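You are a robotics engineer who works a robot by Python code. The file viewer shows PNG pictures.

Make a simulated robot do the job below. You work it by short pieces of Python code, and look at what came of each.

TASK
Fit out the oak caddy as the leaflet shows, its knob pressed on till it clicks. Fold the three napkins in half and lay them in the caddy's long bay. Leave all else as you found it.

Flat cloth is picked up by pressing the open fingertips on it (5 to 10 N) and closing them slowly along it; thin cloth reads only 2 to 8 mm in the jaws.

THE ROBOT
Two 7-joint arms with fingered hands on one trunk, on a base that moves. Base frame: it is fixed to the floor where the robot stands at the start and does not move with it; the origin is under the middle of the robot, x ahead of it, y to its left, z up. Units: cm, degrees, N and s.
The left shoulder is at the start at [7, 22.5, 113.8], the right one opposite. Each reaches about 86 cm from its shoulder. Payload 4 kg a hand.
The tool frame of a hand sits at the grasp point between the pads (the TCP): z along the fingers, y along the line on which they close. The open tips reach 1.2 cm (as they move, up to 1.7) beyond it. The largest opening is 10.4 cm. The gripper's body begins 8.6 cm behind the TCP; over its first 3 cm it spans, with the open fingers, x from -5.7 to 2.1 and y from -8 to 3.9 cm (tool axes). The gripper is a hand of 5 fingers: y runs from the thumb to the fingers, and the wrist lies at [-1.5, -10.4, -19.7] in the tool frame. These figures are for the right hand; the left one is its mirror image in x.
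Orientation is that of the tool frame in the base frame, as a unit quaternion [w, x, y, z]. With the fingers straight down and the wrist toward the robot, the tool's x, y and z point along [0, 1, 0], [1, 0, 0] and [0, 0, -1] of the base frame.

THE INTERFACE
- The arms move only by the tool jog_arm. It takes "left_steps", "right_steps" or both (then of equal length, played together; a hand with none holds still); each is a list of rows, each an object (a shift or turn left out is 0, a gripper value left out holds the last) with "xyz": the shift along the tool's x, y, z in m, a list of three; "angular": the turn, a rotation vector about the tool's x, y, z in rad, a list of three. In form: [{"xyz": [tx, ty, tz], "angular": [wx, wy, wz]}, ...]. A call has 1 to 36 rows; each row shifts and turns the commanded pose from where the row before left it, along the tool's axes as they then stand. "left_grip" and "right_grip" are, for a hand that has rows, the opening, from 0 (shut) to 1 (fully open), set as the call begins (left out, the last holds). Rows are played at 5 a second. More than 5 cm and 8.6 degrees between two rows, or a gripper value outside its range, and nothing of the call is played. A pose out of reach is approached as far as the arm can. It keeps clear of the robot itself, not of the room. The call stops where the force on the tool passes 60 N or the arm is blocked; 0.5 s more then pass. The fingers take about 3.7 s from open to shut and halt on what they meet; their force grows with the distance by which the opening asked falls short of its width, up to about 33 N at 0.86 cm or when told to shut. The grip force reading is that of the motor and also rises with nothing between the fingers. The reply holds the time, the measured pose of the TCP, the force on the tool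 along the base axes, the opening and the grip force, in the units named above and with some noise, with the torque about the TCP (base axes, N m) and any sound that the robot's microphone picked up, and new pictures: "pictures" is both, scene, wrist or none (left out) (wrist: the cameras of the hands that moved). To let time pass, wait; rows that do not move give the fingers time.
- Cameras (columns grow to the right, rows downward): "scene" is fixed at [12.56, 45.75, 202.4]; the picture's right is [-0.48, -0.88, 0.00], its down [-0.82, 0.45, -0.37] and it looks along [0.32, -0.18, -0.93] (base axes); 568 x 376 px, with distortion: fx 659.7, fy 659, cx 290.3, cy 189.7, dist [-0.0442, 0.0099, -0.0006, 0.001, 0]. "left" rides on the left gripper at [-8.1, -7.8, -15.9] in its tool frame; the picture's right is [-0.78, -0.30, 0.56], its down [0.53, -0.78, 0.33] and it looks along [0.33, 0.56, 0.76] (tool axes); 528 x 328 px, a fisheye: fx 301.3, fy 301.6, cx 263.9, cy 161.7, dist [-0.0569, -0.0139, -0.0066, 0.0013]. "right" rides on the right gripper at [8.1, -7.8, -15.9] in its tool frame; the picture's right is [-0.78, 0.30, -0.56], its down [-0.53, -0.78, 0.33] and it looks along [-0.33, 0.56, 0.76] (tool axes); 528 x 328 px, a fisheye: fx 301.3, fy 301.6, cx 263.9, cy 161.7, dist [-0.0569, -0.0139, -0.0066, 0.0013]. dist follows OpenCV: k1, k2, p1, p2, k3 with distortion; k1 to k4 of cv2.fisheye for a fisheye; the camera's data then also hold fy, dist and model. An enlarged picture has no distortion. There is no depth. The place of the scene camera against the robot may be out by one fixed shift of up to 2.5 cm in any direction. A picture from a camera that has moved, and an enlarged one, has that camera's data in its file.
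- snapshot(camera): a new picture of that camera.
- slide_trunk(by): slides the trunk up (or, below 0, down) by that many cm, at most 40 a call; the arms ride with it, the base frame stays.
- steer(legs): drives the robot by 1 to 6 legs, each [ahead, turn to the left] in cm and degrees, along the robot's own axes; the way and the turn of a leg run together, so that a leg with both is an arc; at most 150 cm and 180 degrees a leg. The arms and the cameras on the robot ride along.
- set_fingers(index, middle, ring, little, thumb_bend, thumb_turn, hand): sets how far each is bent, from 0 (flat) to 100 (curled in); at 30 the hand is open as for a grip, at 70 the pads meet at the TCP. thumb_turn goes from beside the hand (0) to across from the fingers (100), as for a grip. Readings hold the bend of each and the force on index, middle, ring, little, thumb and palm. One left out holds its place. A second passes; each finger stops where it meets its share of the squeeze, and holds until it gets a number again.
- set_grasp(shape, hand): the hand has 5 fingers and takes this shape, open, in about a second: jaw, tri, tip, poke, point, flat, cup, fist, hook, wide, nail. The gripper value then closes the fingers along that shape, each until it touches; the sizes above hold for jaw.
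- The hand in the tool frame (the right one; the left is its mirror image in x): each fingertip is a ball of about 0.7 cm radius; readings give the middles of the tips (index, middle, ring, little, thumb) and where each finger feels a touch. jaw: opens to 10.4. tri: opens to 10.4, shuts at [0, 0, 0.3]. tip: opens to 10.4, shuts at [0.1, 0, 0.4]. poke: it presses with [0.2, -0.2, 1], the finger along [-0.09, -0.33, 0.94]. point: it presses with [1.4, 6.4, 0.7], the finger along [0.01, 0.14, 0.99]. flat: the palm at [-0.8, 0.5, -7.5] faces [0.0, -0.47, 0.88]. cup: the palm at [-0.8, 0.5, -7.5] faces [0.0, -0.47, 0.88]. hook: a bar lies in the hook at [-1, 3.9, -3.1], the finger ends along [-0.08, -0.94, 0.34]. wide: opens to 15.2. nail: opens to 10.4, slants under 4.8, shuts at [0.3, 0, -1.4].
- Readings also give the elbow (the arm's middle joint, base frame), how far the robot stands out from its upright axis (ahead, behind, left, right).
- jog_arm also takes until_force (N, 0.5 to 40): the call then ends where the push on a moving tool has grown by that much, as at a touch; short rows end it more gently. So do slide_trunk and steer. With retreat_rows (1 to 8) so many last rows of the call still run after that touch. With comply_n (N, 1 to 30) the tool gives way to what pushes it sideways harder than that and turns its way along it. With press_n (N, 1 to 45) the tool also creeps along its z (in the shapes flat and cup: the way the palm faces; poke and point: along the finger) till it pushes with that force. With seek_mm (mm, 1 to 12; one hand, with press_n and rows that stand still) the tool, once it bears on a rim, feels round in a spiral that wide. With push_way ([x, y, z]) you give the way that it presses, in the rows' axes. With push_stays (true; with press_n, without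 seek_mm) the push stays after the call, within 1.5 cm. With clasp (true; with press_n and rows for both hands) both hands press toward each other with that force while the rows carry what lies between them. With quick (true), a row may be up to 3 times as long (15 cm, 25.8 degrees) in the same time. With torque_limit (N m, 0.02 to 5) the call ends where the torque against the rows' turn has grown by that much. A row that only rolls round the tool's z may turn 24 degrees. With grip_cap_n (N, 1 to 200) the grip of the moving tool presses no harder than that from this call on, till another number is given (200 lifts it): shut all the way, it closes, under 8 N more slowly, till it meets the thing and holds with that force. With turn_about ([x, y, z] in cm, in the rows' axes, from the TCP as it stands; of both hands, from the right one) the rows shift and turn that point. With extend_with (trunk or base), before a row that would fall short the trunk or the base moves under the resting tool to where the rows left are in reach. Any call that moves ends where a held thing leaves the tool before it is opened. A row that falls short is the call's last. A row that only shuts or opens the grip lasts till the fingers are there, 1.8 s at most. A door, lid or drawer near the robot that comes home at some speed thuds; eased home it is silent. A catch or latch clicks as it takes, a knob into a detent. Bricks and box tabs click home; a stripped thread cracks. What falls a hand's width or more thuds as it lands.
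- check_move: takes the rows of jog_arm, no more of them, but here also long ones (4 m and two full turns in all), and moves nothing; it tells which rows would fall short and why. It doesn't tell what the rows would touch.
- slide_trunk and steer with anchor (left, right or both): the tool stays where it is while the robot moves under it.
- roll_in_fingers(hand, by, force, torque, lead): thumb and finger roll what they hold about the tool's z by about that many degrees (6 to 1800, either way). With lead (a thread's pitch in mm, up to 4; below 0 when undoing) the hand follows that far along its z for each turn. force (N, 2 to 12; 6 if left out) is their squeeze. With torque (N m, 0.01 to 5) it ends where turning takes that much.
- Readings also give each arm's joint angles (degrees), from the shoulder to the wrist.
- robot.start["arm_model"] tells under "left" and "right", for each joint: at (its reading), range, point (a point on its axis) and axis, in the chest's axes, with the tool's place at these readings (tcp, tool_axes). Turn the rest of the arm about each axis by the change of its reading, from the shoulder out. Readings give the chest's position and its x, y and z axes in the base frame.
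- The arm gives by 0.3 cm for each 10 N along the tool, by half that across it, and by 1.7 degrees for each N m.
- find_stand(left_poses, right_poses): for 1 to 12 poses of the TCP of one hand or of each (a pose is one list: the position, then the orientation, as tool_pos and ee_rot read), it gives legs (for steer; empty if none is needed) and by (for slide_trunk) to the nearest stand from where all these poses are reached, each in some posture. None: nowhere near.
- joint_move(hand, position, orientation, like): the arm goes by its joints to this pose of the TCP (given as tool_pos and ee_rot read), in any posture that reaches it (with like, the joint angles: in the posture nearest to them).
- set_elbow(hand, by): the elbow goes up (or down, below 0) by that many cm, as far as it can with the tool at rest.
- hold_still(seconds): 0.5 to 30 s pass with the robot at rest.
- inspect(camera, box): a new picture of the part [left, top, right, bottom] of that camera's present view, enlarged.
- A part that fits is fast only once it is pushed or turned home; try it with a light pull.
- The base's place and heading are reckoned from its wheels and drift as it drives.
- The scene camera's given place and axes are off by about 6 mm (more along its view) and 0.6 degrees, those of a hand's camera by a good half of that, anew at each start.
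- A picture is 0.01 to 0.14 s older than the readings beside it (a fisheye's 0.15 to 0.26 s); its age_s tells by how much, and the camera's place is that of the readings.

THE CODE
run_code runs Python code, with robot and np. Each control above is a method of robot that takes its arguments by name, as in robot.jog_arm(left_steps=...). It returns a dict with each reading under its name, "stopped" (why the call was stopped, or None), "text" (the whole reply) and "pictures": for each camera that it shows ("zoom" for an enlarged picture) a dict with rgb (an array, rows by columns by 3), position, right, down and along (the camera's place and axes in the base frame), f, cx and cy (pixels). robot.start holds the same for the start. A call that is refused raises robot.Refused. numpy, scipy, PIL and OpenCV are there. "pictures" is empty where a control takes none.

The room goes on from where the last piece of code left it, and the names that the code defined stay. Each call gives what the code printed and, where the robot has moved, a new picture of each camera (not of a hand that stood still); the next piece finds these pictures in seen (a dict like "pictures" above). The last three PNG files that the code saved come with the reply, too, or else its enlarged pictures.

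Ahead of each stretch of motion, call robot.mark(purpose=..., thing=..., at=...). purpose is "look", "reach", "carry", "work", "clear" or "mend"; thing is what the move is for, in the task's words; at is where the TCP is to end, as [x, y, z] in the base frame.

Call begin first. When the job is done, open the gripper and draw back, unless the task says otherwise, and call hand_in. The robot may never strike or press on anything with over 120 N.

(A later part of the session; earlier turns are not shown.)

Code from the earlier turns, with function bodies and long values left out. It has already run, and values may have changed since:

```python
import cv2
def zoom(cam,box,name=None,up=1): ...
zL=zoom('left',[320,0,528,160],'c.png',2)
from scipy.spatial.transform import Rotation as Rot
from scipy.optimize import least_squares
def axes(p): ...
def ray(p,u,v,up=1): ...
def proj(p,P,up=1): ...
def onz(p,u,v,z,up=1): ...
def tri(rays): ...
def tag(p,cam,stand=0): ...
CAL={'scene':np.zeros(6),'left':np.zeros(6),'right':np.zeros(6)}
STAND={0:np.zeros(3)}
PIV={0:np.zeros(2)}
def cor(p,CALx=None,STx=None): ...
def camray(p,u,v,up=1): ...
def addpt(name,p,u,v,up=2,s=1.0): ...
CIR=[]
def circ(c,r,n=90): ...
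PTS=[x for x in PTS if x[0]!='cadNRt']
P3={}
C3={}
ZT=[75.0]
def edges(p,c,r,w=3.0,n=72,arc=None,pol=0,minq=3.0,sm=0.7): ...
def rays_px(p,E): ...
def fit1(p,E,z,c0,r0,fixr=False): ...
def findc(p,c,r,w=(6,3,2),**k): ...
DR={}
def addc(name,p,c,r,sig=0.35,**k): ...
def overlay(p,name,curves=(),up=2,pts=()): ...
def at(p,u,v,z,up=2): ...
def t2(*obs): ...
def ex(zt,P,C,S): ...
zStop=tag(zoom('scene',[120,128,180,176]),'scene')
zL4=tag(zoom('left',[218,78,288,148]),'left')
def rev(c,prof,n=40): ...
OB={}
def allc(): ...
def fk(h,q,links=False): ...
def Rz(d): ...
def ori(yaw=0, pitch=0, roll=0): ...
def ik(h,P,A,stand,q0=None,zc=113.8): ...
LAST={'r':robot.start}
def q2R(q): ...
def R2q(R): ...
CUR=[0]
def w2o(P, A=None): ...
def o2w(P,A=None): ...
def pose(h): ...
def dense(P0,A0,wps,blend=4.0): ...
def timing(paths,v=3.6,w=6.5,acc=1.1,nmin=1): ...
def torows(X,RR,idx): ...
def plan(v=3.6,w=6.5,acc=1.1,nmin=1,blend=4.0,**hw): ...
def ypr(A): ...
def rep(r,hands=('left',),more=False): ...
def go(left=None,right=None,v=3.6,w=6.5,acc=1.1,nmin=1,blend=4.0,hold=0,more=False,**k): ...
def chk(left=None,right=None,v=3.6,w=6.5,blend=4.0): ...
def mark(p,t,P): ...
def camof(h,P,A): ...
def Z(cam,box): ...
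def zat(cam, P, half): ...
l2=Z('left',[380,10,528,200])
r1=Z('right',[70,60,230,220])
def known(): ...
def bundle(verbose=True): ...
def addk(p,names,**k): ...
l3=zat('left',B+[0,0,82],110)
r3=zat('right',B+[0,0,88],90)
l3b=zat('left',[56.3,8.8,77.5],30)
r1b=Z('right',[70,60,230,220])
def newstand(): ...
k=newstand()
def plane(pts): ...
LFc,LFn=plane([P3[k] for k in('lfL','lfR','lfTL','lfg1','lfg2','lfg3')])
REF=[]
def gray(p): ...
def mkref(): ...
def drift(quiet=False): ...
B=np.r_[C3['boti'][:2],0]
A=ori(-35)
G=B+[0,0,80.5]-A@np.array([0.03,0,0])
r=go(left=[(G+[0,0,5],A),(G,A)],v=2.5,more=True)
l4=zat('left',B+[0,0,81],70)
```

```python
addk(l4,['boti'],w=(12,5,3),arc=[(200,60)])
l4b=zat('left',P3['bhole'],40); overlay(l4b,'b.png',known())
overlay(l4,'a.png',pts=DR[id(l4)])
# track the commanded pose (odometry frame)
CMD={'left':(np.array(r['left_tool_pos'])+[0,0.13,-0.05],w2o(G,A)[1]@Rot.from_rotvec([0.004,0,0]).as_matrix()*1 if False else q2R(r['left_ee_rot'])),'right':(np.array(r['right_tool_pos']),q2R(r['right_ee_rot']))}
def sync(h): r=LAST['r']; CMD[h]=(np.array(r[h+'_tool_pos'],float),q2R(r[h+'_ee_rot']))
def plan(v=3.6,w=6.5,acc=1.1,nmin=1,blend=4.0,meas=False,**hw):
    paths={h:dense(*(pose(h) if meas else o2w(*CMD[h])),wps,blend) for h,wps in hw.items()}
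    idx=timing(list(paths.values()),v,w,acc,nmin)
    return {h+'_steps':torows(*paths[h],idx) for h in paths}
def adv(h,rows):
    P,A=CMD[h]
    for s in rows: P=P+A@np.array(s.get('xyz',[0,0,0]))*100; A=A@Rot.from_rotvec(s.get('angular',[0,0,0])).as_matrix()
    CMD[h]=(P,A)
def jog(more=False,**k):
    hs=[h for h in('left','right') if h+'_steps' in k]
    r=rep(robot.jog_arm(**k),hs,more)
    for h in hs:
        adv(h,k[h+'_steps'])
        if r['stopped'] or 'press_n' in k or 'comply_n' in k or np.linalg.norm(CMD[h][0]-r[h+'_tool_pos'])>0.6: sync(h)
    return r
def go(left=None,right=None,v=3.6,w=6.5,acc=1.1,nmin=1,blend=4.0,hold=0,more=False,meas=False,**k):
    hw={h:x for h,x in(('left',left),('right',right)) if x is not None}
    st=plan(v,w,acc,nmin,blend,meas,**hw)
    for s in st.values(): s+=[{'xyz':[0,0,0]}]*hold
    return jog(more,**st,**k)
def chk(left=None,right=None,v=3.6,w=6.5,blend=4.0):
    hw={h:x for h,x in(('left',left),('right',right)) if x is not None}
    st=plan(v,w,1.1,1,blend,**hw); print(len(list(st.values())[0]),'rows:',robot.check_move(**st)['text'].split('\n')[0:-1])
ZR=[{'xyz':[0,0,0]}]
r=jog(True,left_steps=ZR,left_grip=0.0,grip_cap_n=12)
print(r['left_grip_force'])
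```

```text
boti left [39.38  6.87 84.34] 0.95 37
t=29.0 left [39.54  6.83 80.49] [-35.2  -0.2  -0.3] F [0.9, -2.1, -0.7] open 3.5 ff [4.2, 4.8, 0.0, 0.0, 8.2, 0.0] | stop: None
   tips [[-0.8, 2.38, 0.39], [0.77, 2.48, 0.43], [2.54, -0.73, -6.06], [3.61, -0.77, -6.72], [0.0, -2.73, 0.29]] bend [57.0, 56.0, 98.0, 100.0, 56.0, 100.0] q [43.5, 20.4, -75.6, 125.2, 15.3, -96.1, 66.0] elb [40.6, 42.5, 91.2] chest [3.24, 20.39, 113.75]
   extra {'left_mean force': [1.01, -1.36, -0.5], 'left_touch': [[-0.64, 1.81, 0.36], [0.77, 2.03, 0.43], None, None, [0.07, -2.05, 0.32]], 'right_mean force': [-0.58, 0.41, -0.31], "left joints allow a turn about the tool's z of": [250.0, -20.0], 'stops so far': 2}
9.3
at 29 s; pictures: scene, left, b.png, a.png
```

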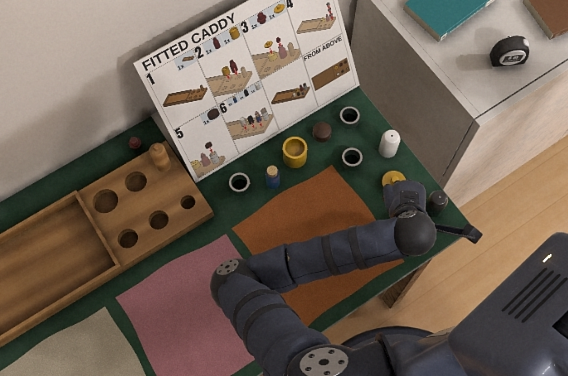

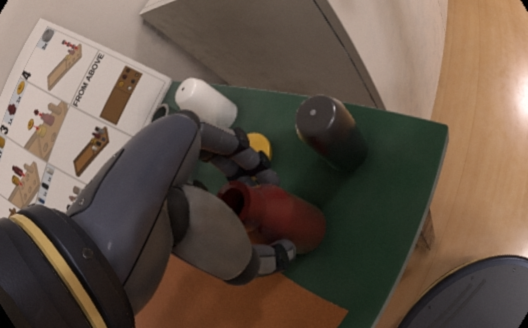

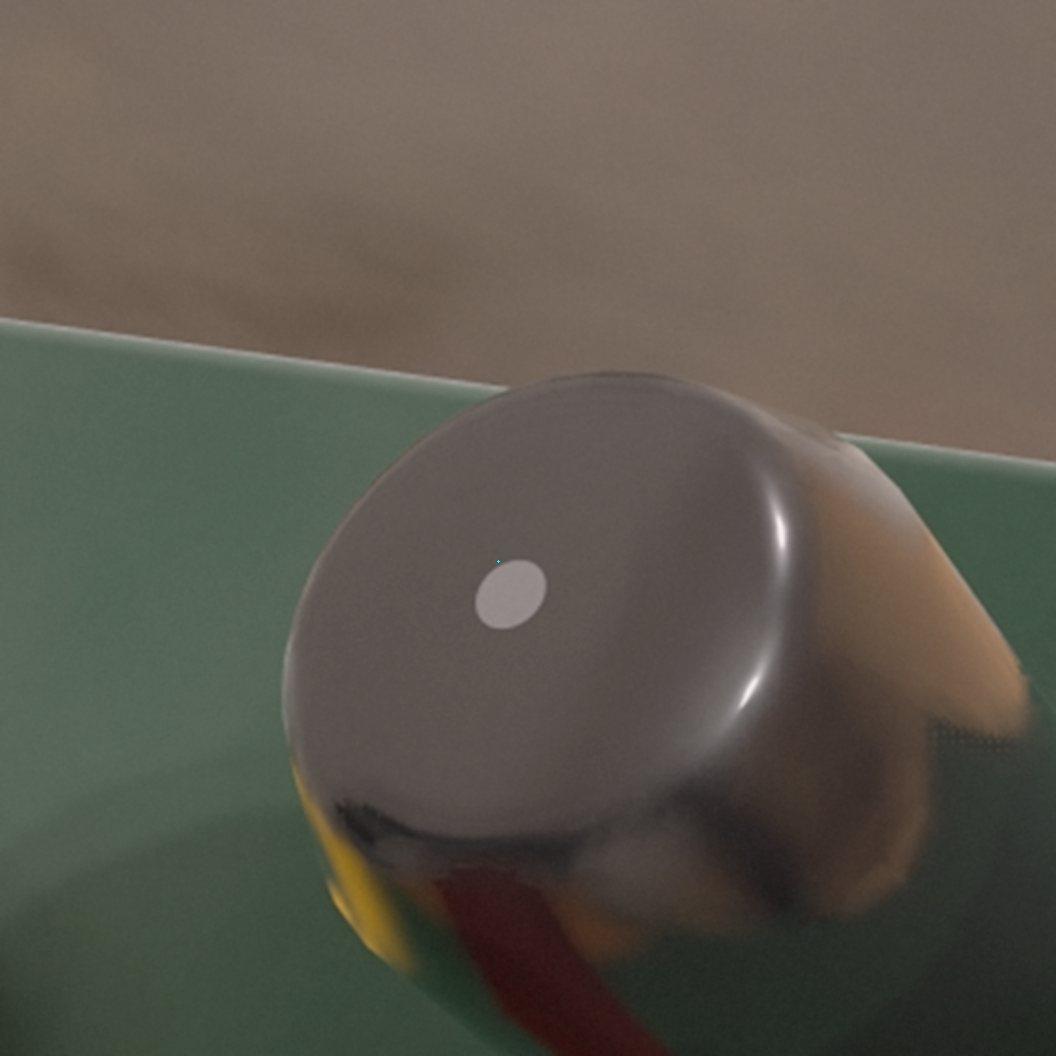

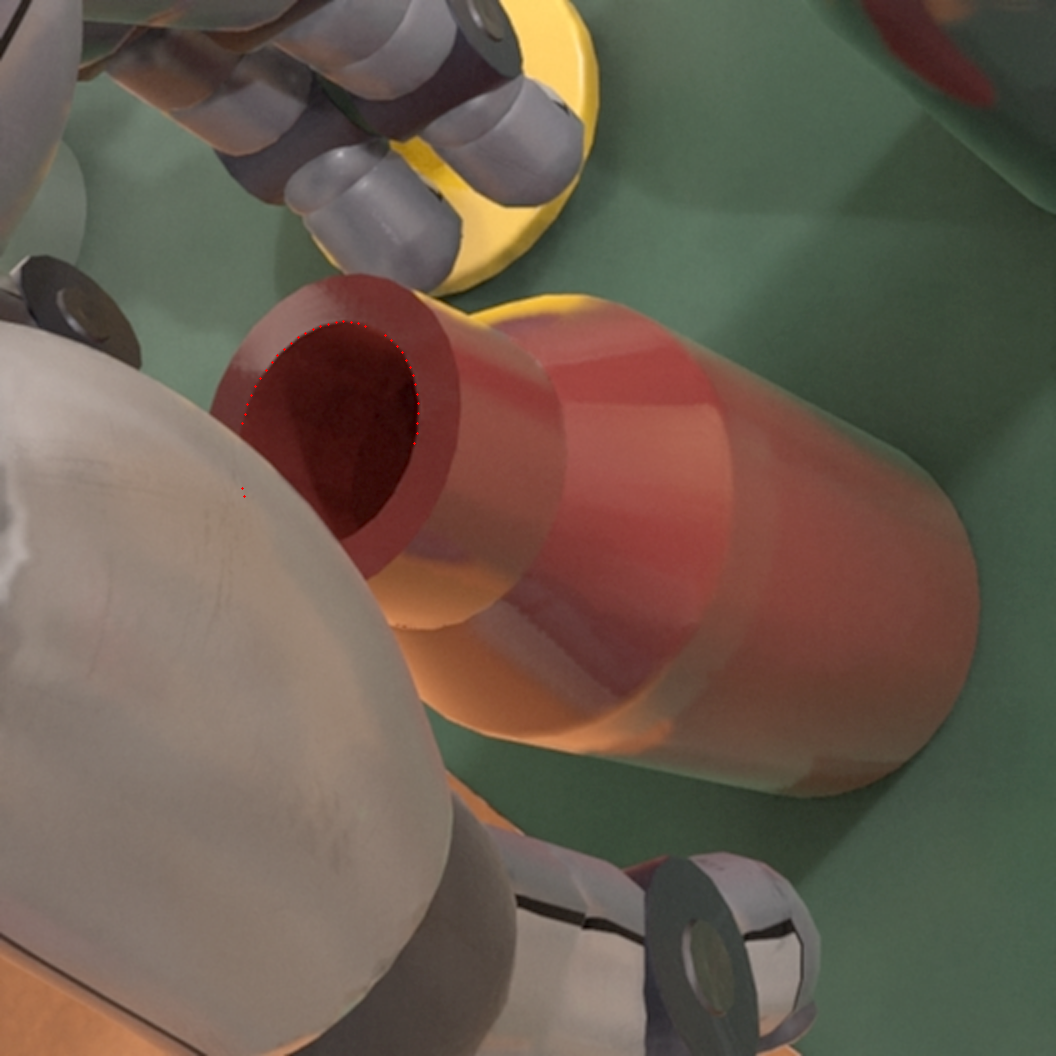

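```python
drift()
stale=[id(p) for p in(l3,l3b,l4)]
PTS[:]=[x for x in PTS if id(x[1]) not in stale]; CIR[:]=[x for x in CIR if id(x[1]) not in stale]
l5=zat('left',P3['bhole'],40); l5b=Z('left',[10,10,260,200]); l5c=Z('left',[320,100,480,328])
print(l5['age_s'],l4b['age_s'],l5['position'],l4b['position'])
overlay(l5,'a.png',known()); overlay(l5b,'b.png',known()); overlay(l5c,'c.png',known())
```

```text
drift [-0.01  0.  ] -0.008 n [108, 2] rms 0.08
0.245 0.217 [28.72  4.67 96.46] [28.73  4.67 96.55]
at 29 s; pictures: a.png, b.png, c.png
```

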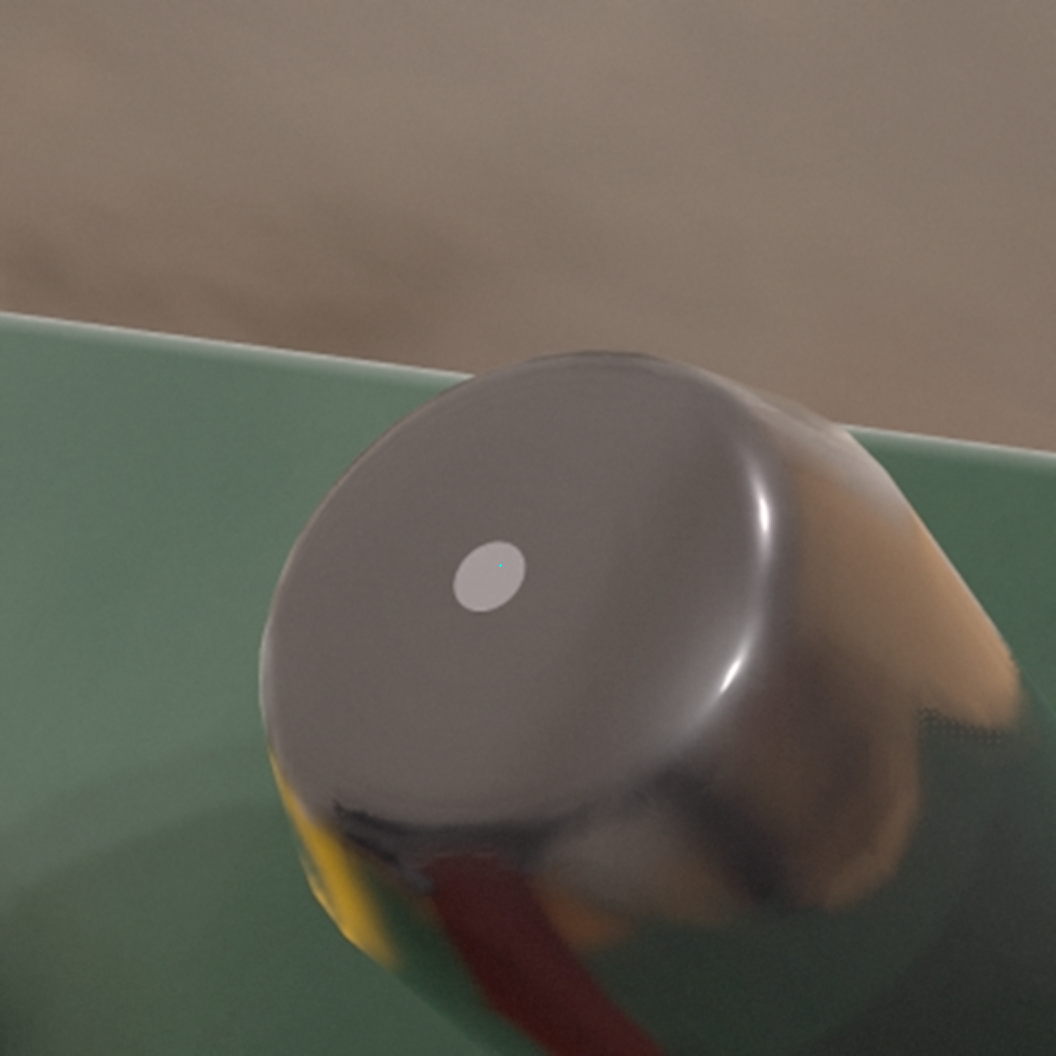

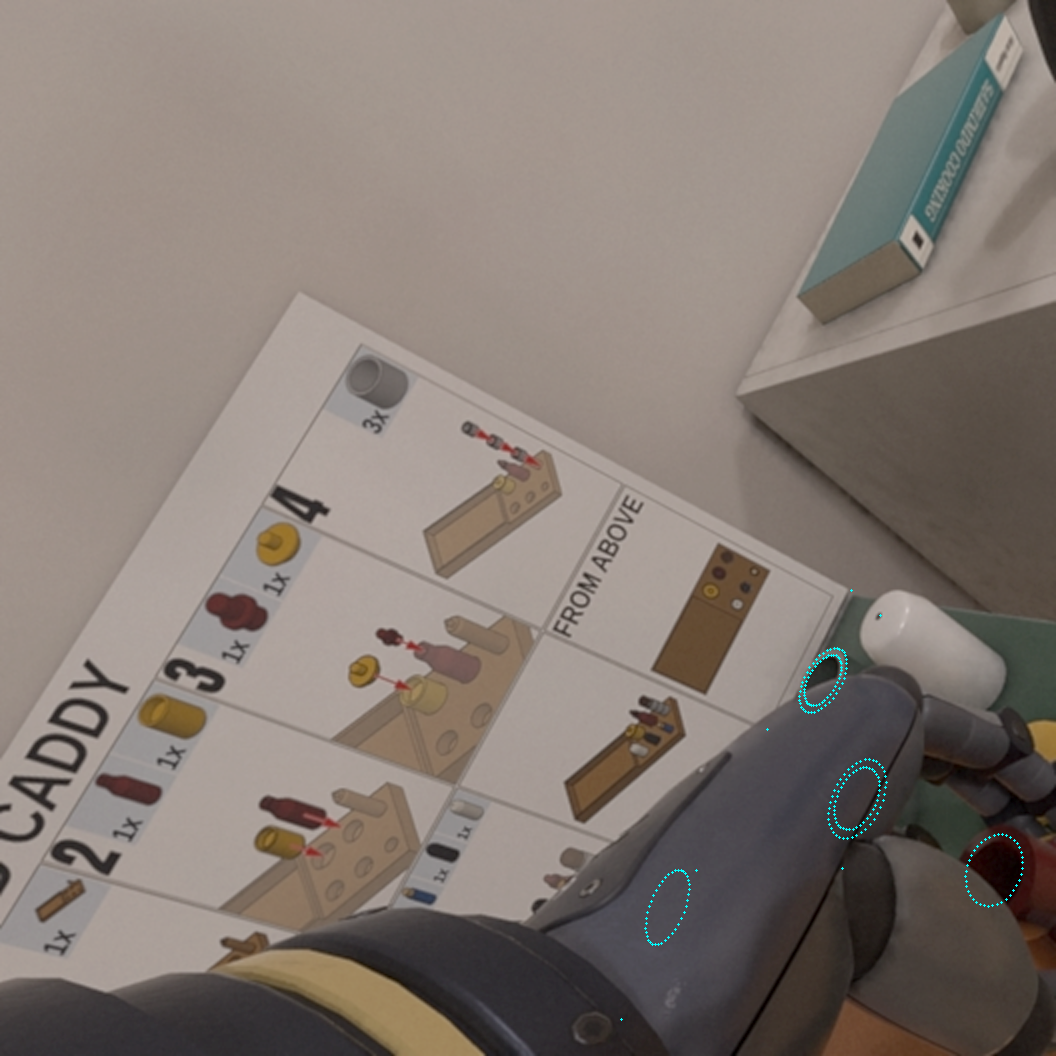

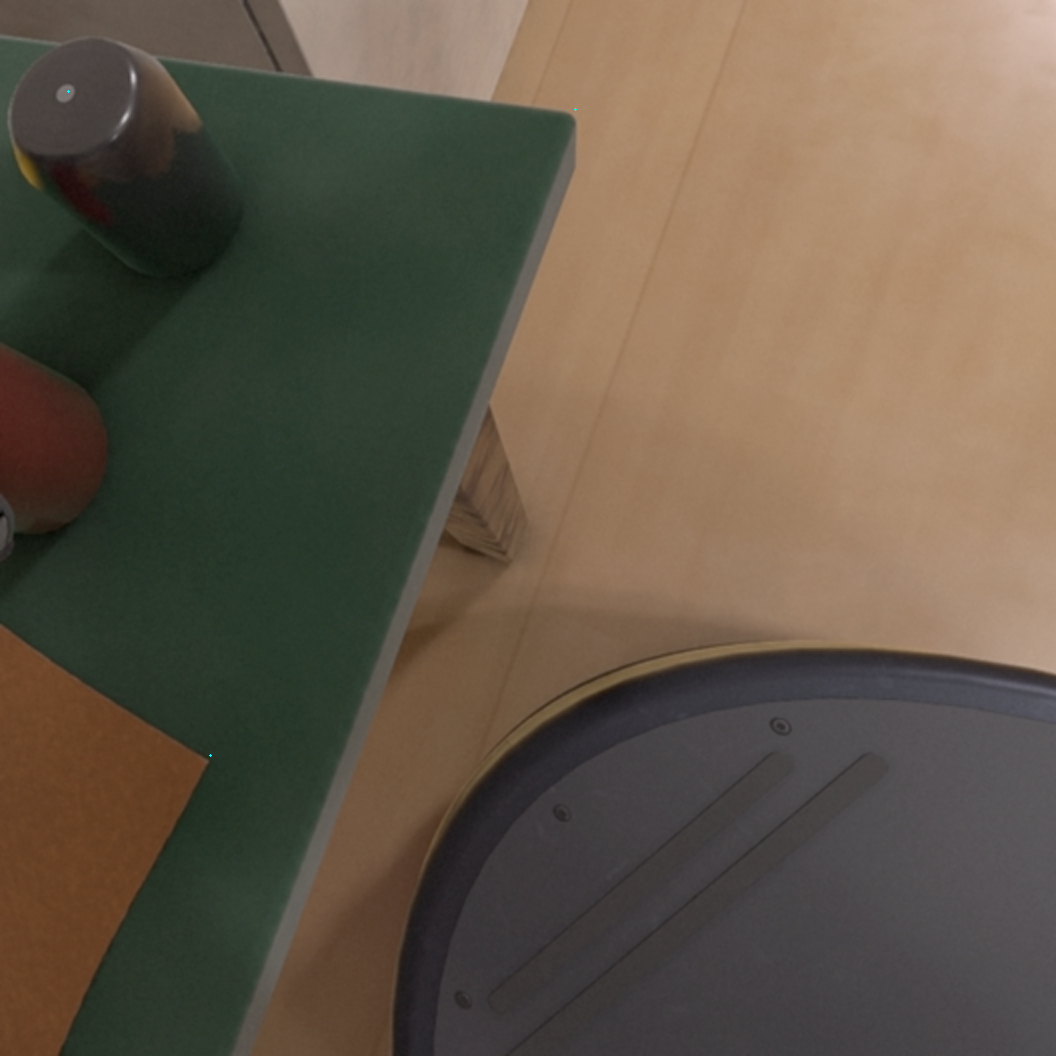

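```python
for k in [k for k in STAND if k>3]: del STAND[k]
CUR[0]=3
for p in(l5,l5b,l5c): p['stand']=3
addpt('bhole',l5,489,576,2,2); addpt('whole',l5b,879,616); addpt('lfR',l5b,851,592,2,1.5); addpt('orNR',l5c,208,759)
addpt('lfTR',l5b,299,292); addpt('lfTR',l2,338,232); addpt('lfTR',zL,343,166)
s=bundle(); zt=ZT[0]
def drift(apply=False):
    obs=[]
    for box,g,U,X in REF:
        p=Z('right',box); V,st,er=cv2.calcOpticalFlowPyrLK(g,gray(p),U,None,winSize=(21,21),maxLevel=2)
        ok=(st[:,0]==1)&(er[:,0]<12); obs.append((p,V[ok],X[ok]))
    s0=STANDREF.copy()
    def f(x):
        S=dict(STAND); S[CUR[0]]=x; o=[]
        for (p,V,X),wt in zip(obs,(0.4,2.0)):
            if len(V): o.append(wt*(proj(cor(p,CALREF,S),X)-V).ravel())
        return np.concatenate(o+[(x[:2]-s0[:2])/0.06*0.5])
    s=least_squares(f,s0,loss='soft_l1',f_scale=0.5,x_scale=[1,1,0.01]); d=s.x-s0
    print('drift',d[:2].round(3),round(np.degrees(d[2]),3),'n',[len(o[1]) for o in obs],'rms',np.sqrt(np.mean(s.fun**2)).round(2))
mkref(); STANDREF=STAND[3].copy(); CALREF={k:v.copy() for k,v in CAL.items()}
P,A=pose('left'); hB=P[2]-zt; print('TCP above bottle foot',hB)
W=C3['wBot'][:3].copy(); A5=ori(5)
H=W+[0,0,hB+1.0]+A5@np.array([-0.03,0.06,0])
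mark('carry','red bottle into its well',H-[0,0,3])
r=go(left=[(P+[0,0,8],A,3),([61,45,90],ori(0),8),(H+[0,0,4],A5,2.5),(H,A5)],hold=2,more=True); drift()
l6=zat('left',W+[0,0,3],75); overlay(l6,'a.png',known())
r6=zat('right',W+[0,0,4],32); overlay(r6,'b.png',known())
```

```text
scene [-1.4   0.33  0.11] [-0.14  0.02  0.2 ]
left [-0.04 -0.05 -0.88] [ 0.09 -0.13 -0.11]
right [-0.07  0.08  0.39] [-0.09 -0.03 -0.  ]
zt 75.105 cost 42.5 {2: (array([-0.33, -0.02]), np.float64(0.553)), 3: (array([-0.24, -0.02]), np.float64(0.184))}
bad [('cadNRb', 'right', np.float64(1.7))]
pose errs [0.02 0.02 0.03 0.01 0.01] [0.01 0.02 0.01 0.01 0.01]
[106, 2]
TCP above bottle foot 5.384607970219548
t=34.6 left [72.76 50.3  84.24] [ 5.1 -0.1  0.2] F [-0.6, -0.3, -0.2] open 3.43 ff [5.1, 5.7, 0.0, 0.1, 10.8, 0.1] | stop: None
   tips [[-0.76, 2.33, 0.38], [0.86, 2.41, 0.41], [2.54, -0.38, -6.62], [3.68, -0.57, -7.15], [0.06, -2.7, 0.29]] bend [58.0, 57.0, 100.0, 100.0, 56.0, 100.0] q [37.9, 66.0, -37.7, 89.7, 47.6, -63.5, 41.5] elb [35.1, 65.1, 103.3] chest [3.26, 20.42, 113.79]
   extra {'left_mean force': [-1.14, -0.85, -0.26], 'left_touch': [[-0.72, 1.92, 0.35], [0.83, 2.02, 0.41], None, None, [0.11, -2.19, 0.26]], 'right_mean force': [-0.68, -0.62, -0.48], "left joints allow a turn about the tool's z of": [100.0, -130.0], 'stops so far': 2}
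drift [ 0.01 -0.  ] 0.007 n [106, 2] rms 0.03
at 35 s; pictures: scene, left, a.png, b.png
```

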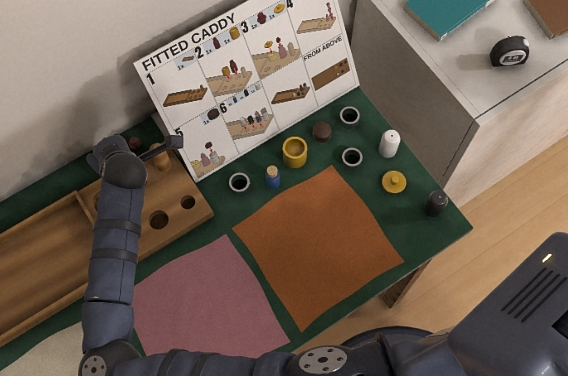

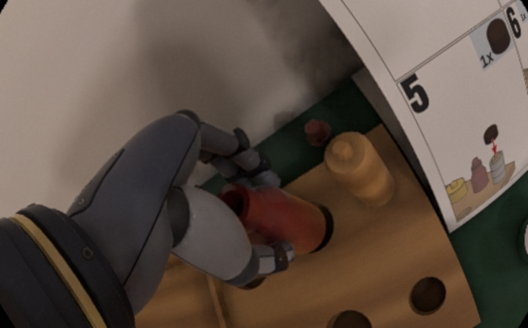

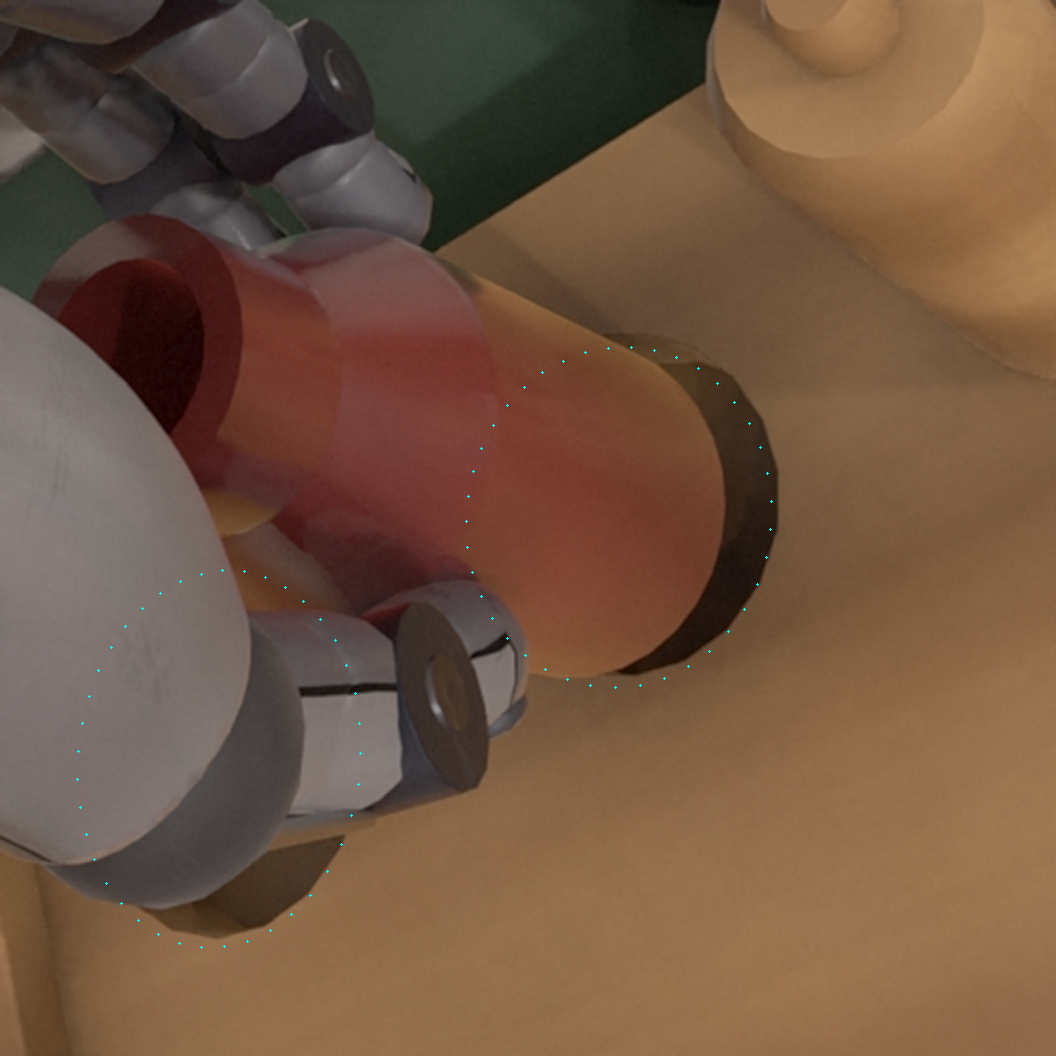

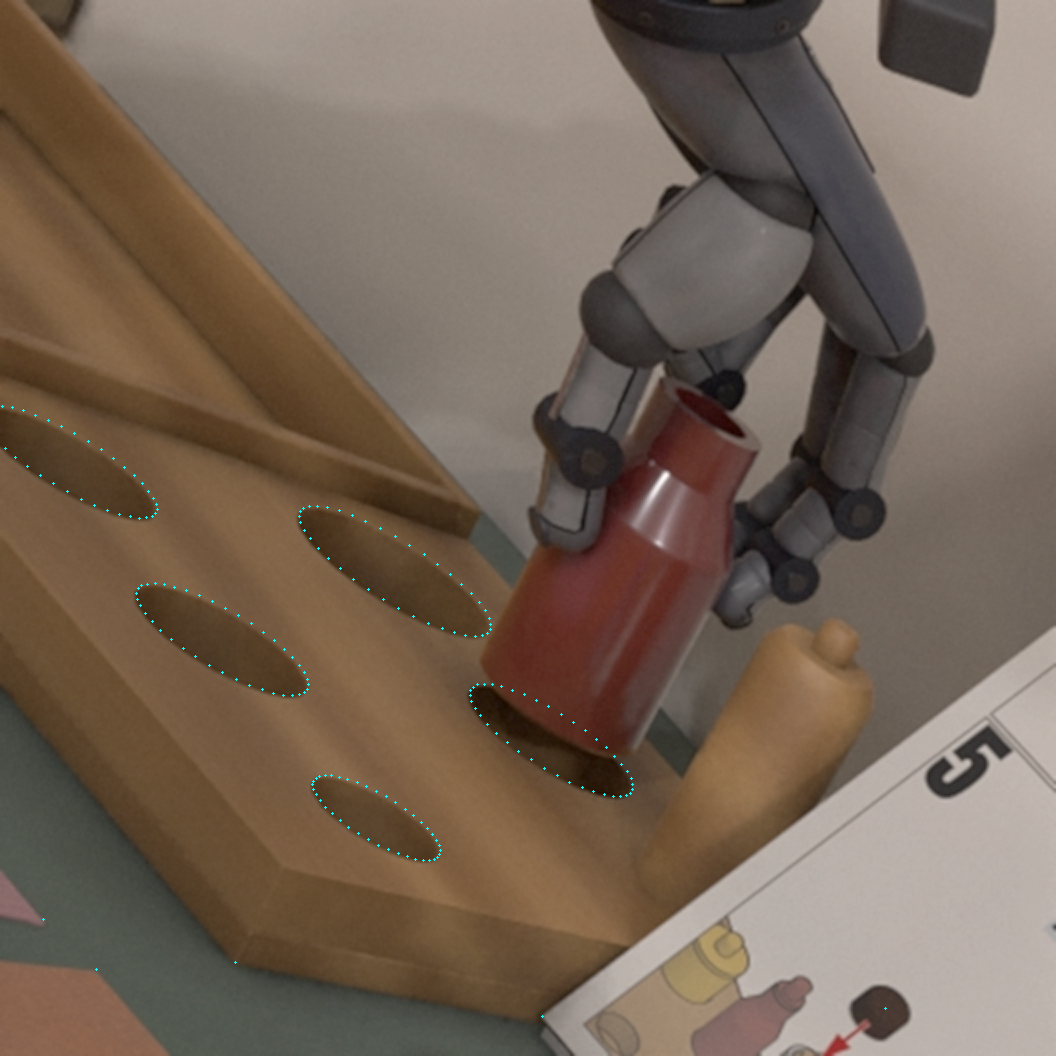

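```python
l6b=Z('left',[320,230,470,328]); l6c=Z('left',[295,105,385,195])
addk(l6b,['wBlue'],w=(8,3,2))
addk(l6,['wBot'],w=(8,3,2),arc=[(150,275)])
addk(r6,['wBlue','wBlack','wPot'],w=(3,2))
addpt('lfL',r6,541,1027,2,6)
PTS.pop()
overlay(l6b,'a.png',known(),pts=DR[id(l6b)]); overlay(l6c,'b.png',rev(*OB['post'])+rev(*OB['stop']))
Pb=pose('left')[0]-[0,0,hB]
overlay(l6,'c.png',[circ(Pb,2.1,60)],pts=DR[id(l6)])
```

```text
wBlue left [63.66 42.83 77.88] 1.51 68
wBot left [72.9  50.28 77.88] 2.28 24
wBlue right [63.44 42.87 77.88] 1.49 71
wBlack right [62.84 49.61 77.88] 1.98 71
wPot right [71.66 57.34 77.88] 2.57 68
at 35 s; pictures: a.png, b.png, c.png
```

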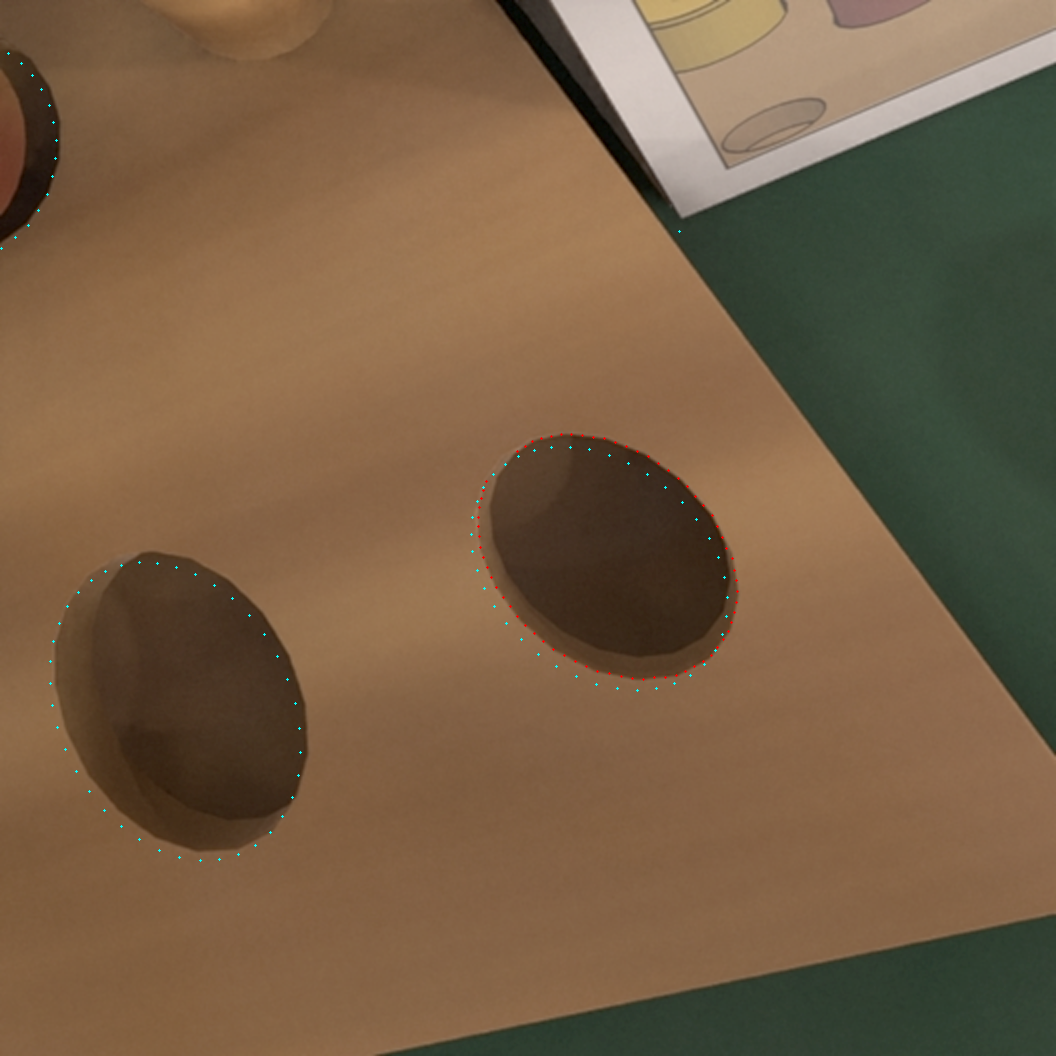

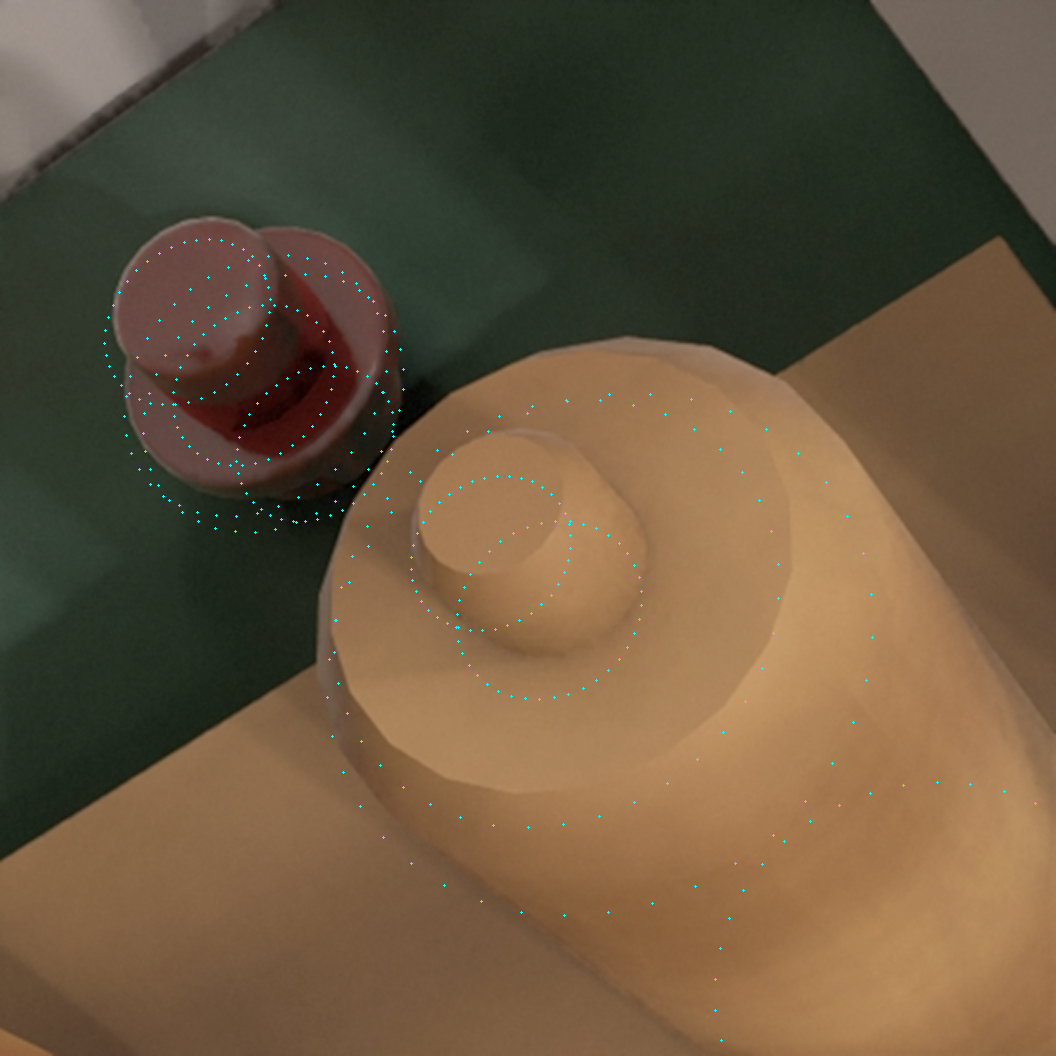

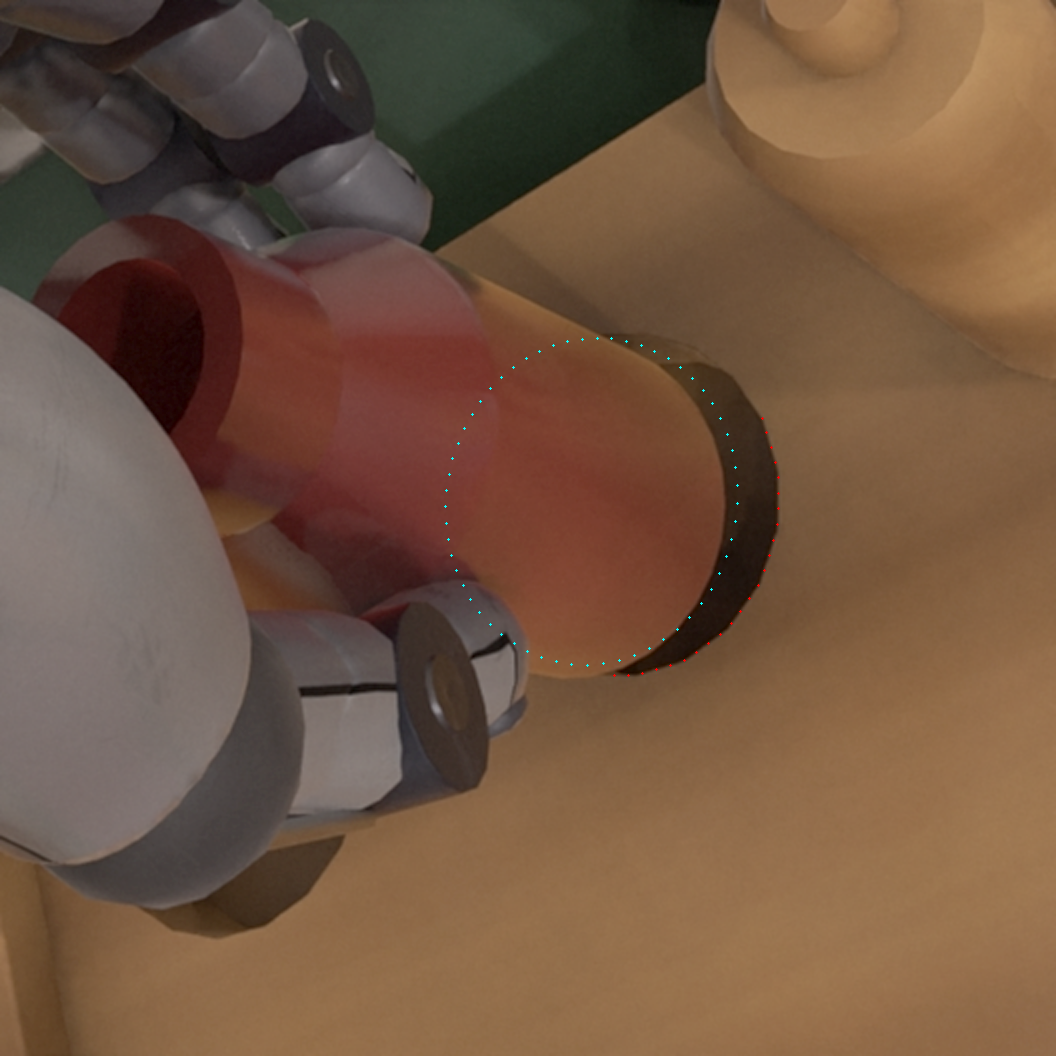

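```python
addpt('peg',l6c,491,501,2,4); addpt('peg',zStop,660,297,2,2); addpt('peg',zL4,341,366,2,4); addpt('peg',r6,840,628,2,3)
addpt('stopk',l6c,195,294,2,4); addpt('stopk',zStop,309,186,2,2)
addpt('cadFRt',l6c,1001,236,2,2); addpt('lfL',l6b,681,218,2,2)
for p in(l6c,zStop,zL4): addc('postT',p,[73.35,43.7,85.6] if p is not l6c else at(l6c,560,570,85.6),1.2,w=(8,4,3),minq=1.0)
s=bundle(); zt=ZT[0]
for n in C3: print(n,C3[n])
print({k:P3[k] for k in('peg','stopk','whole','bhole')})
overlay(l6c,'a.png',known(),pts=DR[id(l6c)])
P,A=pose('left'); zb=P[2]-hB
cw,_,_=findc(l6,C3['wBot'][:3],2.25,w=(6,3,2),arc=[(150,275)],pol=1)
def fitfix(p,c,r,w=(8,4,2),**k):
    c=np.array(c,float)
    for ww in w:
        E=edges(p,c,r,ww,**k); c,_,e=fit1(p,E,c[2],c,r,True)
    return c,E
cw,E1=fitfix(l6,C3['wBot'][:3],2.25,arc=[(150,275)],pol=1)
cb,E2=fitfix(l6,[P[0]-0.1,P[1]+0.1,zb],2.1,arc=[(160,290)])
print('well',cw,'foot',cb,'TCP',P)
overlay(l6,'b.png',[circ(cb,2.1,60),circ(cw,2.25,60)],pts=[E1,E2])
overlay(r6,'c.png',[circ(cb,2.1,60),circ(C3['wBot'][:3],2.25,60)])
```

```text
postT left [73.52 43.69 85.6 ] 1.25 64
postT scene [73.38 43.81 85.6 ] 1.26 52
postT left [73.4  43.88 85.6 ] 1.24 53
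scene [-1.86  0.51  0.09] [-0.04  0.2   0.3 ]
left [-0.12 -0.04 -0.84] [ 0.21 -0.1  -0.03]
right [-0.1   0.06  0.33] [-0.16  0.07  0.11]
zt 75.174 cost 75.7 {2: (array([-0.4 ,  0.02]), np.float64(0.554)), 3: (array([-0.31,  0.02]), np.float64(0.188))}
bad [('cadNRb', 'right', np.float64(2.0))]
pose errs [0.02 0.02 0.04 0.02 0.02 0.04] [0.02 0.02 0.02 0.01 0.01 0.03]
ringA [64.94  4.21 77.54  2.11]
ringB [56.32  8.78 77.54  2.11]
ringAi [64.95  4.21 77.55  1.65]
ringBi [56.32  8.78 77.55  1.65]
ringC [62.63 31.87 77.55  2.11]
ringCi [62.63 31.87 77.55  1.65]
poti [62.88 18.75 80.13  1.98]
boti [39.67  6.95 84.33  0.96]
wBlack [63.06 49.76 77.93  2.  ]
wWhite [62.46 56.73 77.93  2.  ]
wPot [71.93 57.52 77.93  2.59]
wBot [72.84 50.38 77.93  2.25]
wBlue [63.63 42.99 77.93  1.51]
postT [73.42 43.82 85.69  1.25]
{'peg': array([73.43, 43.8 , 86.57]), 'stopk': array([81.64, 46.91, 78.01]), 'whole': array([54.93,  0.66, 81.97]), 'bhole': array([39.1 , -0.41, 81.96])}
well [72.87 50.35 77.93] foot [72.7  50.61 78.86] TCP [72.69 50.35 84.24]
at 35 s; pictures: a.png, b.png, c.png
```

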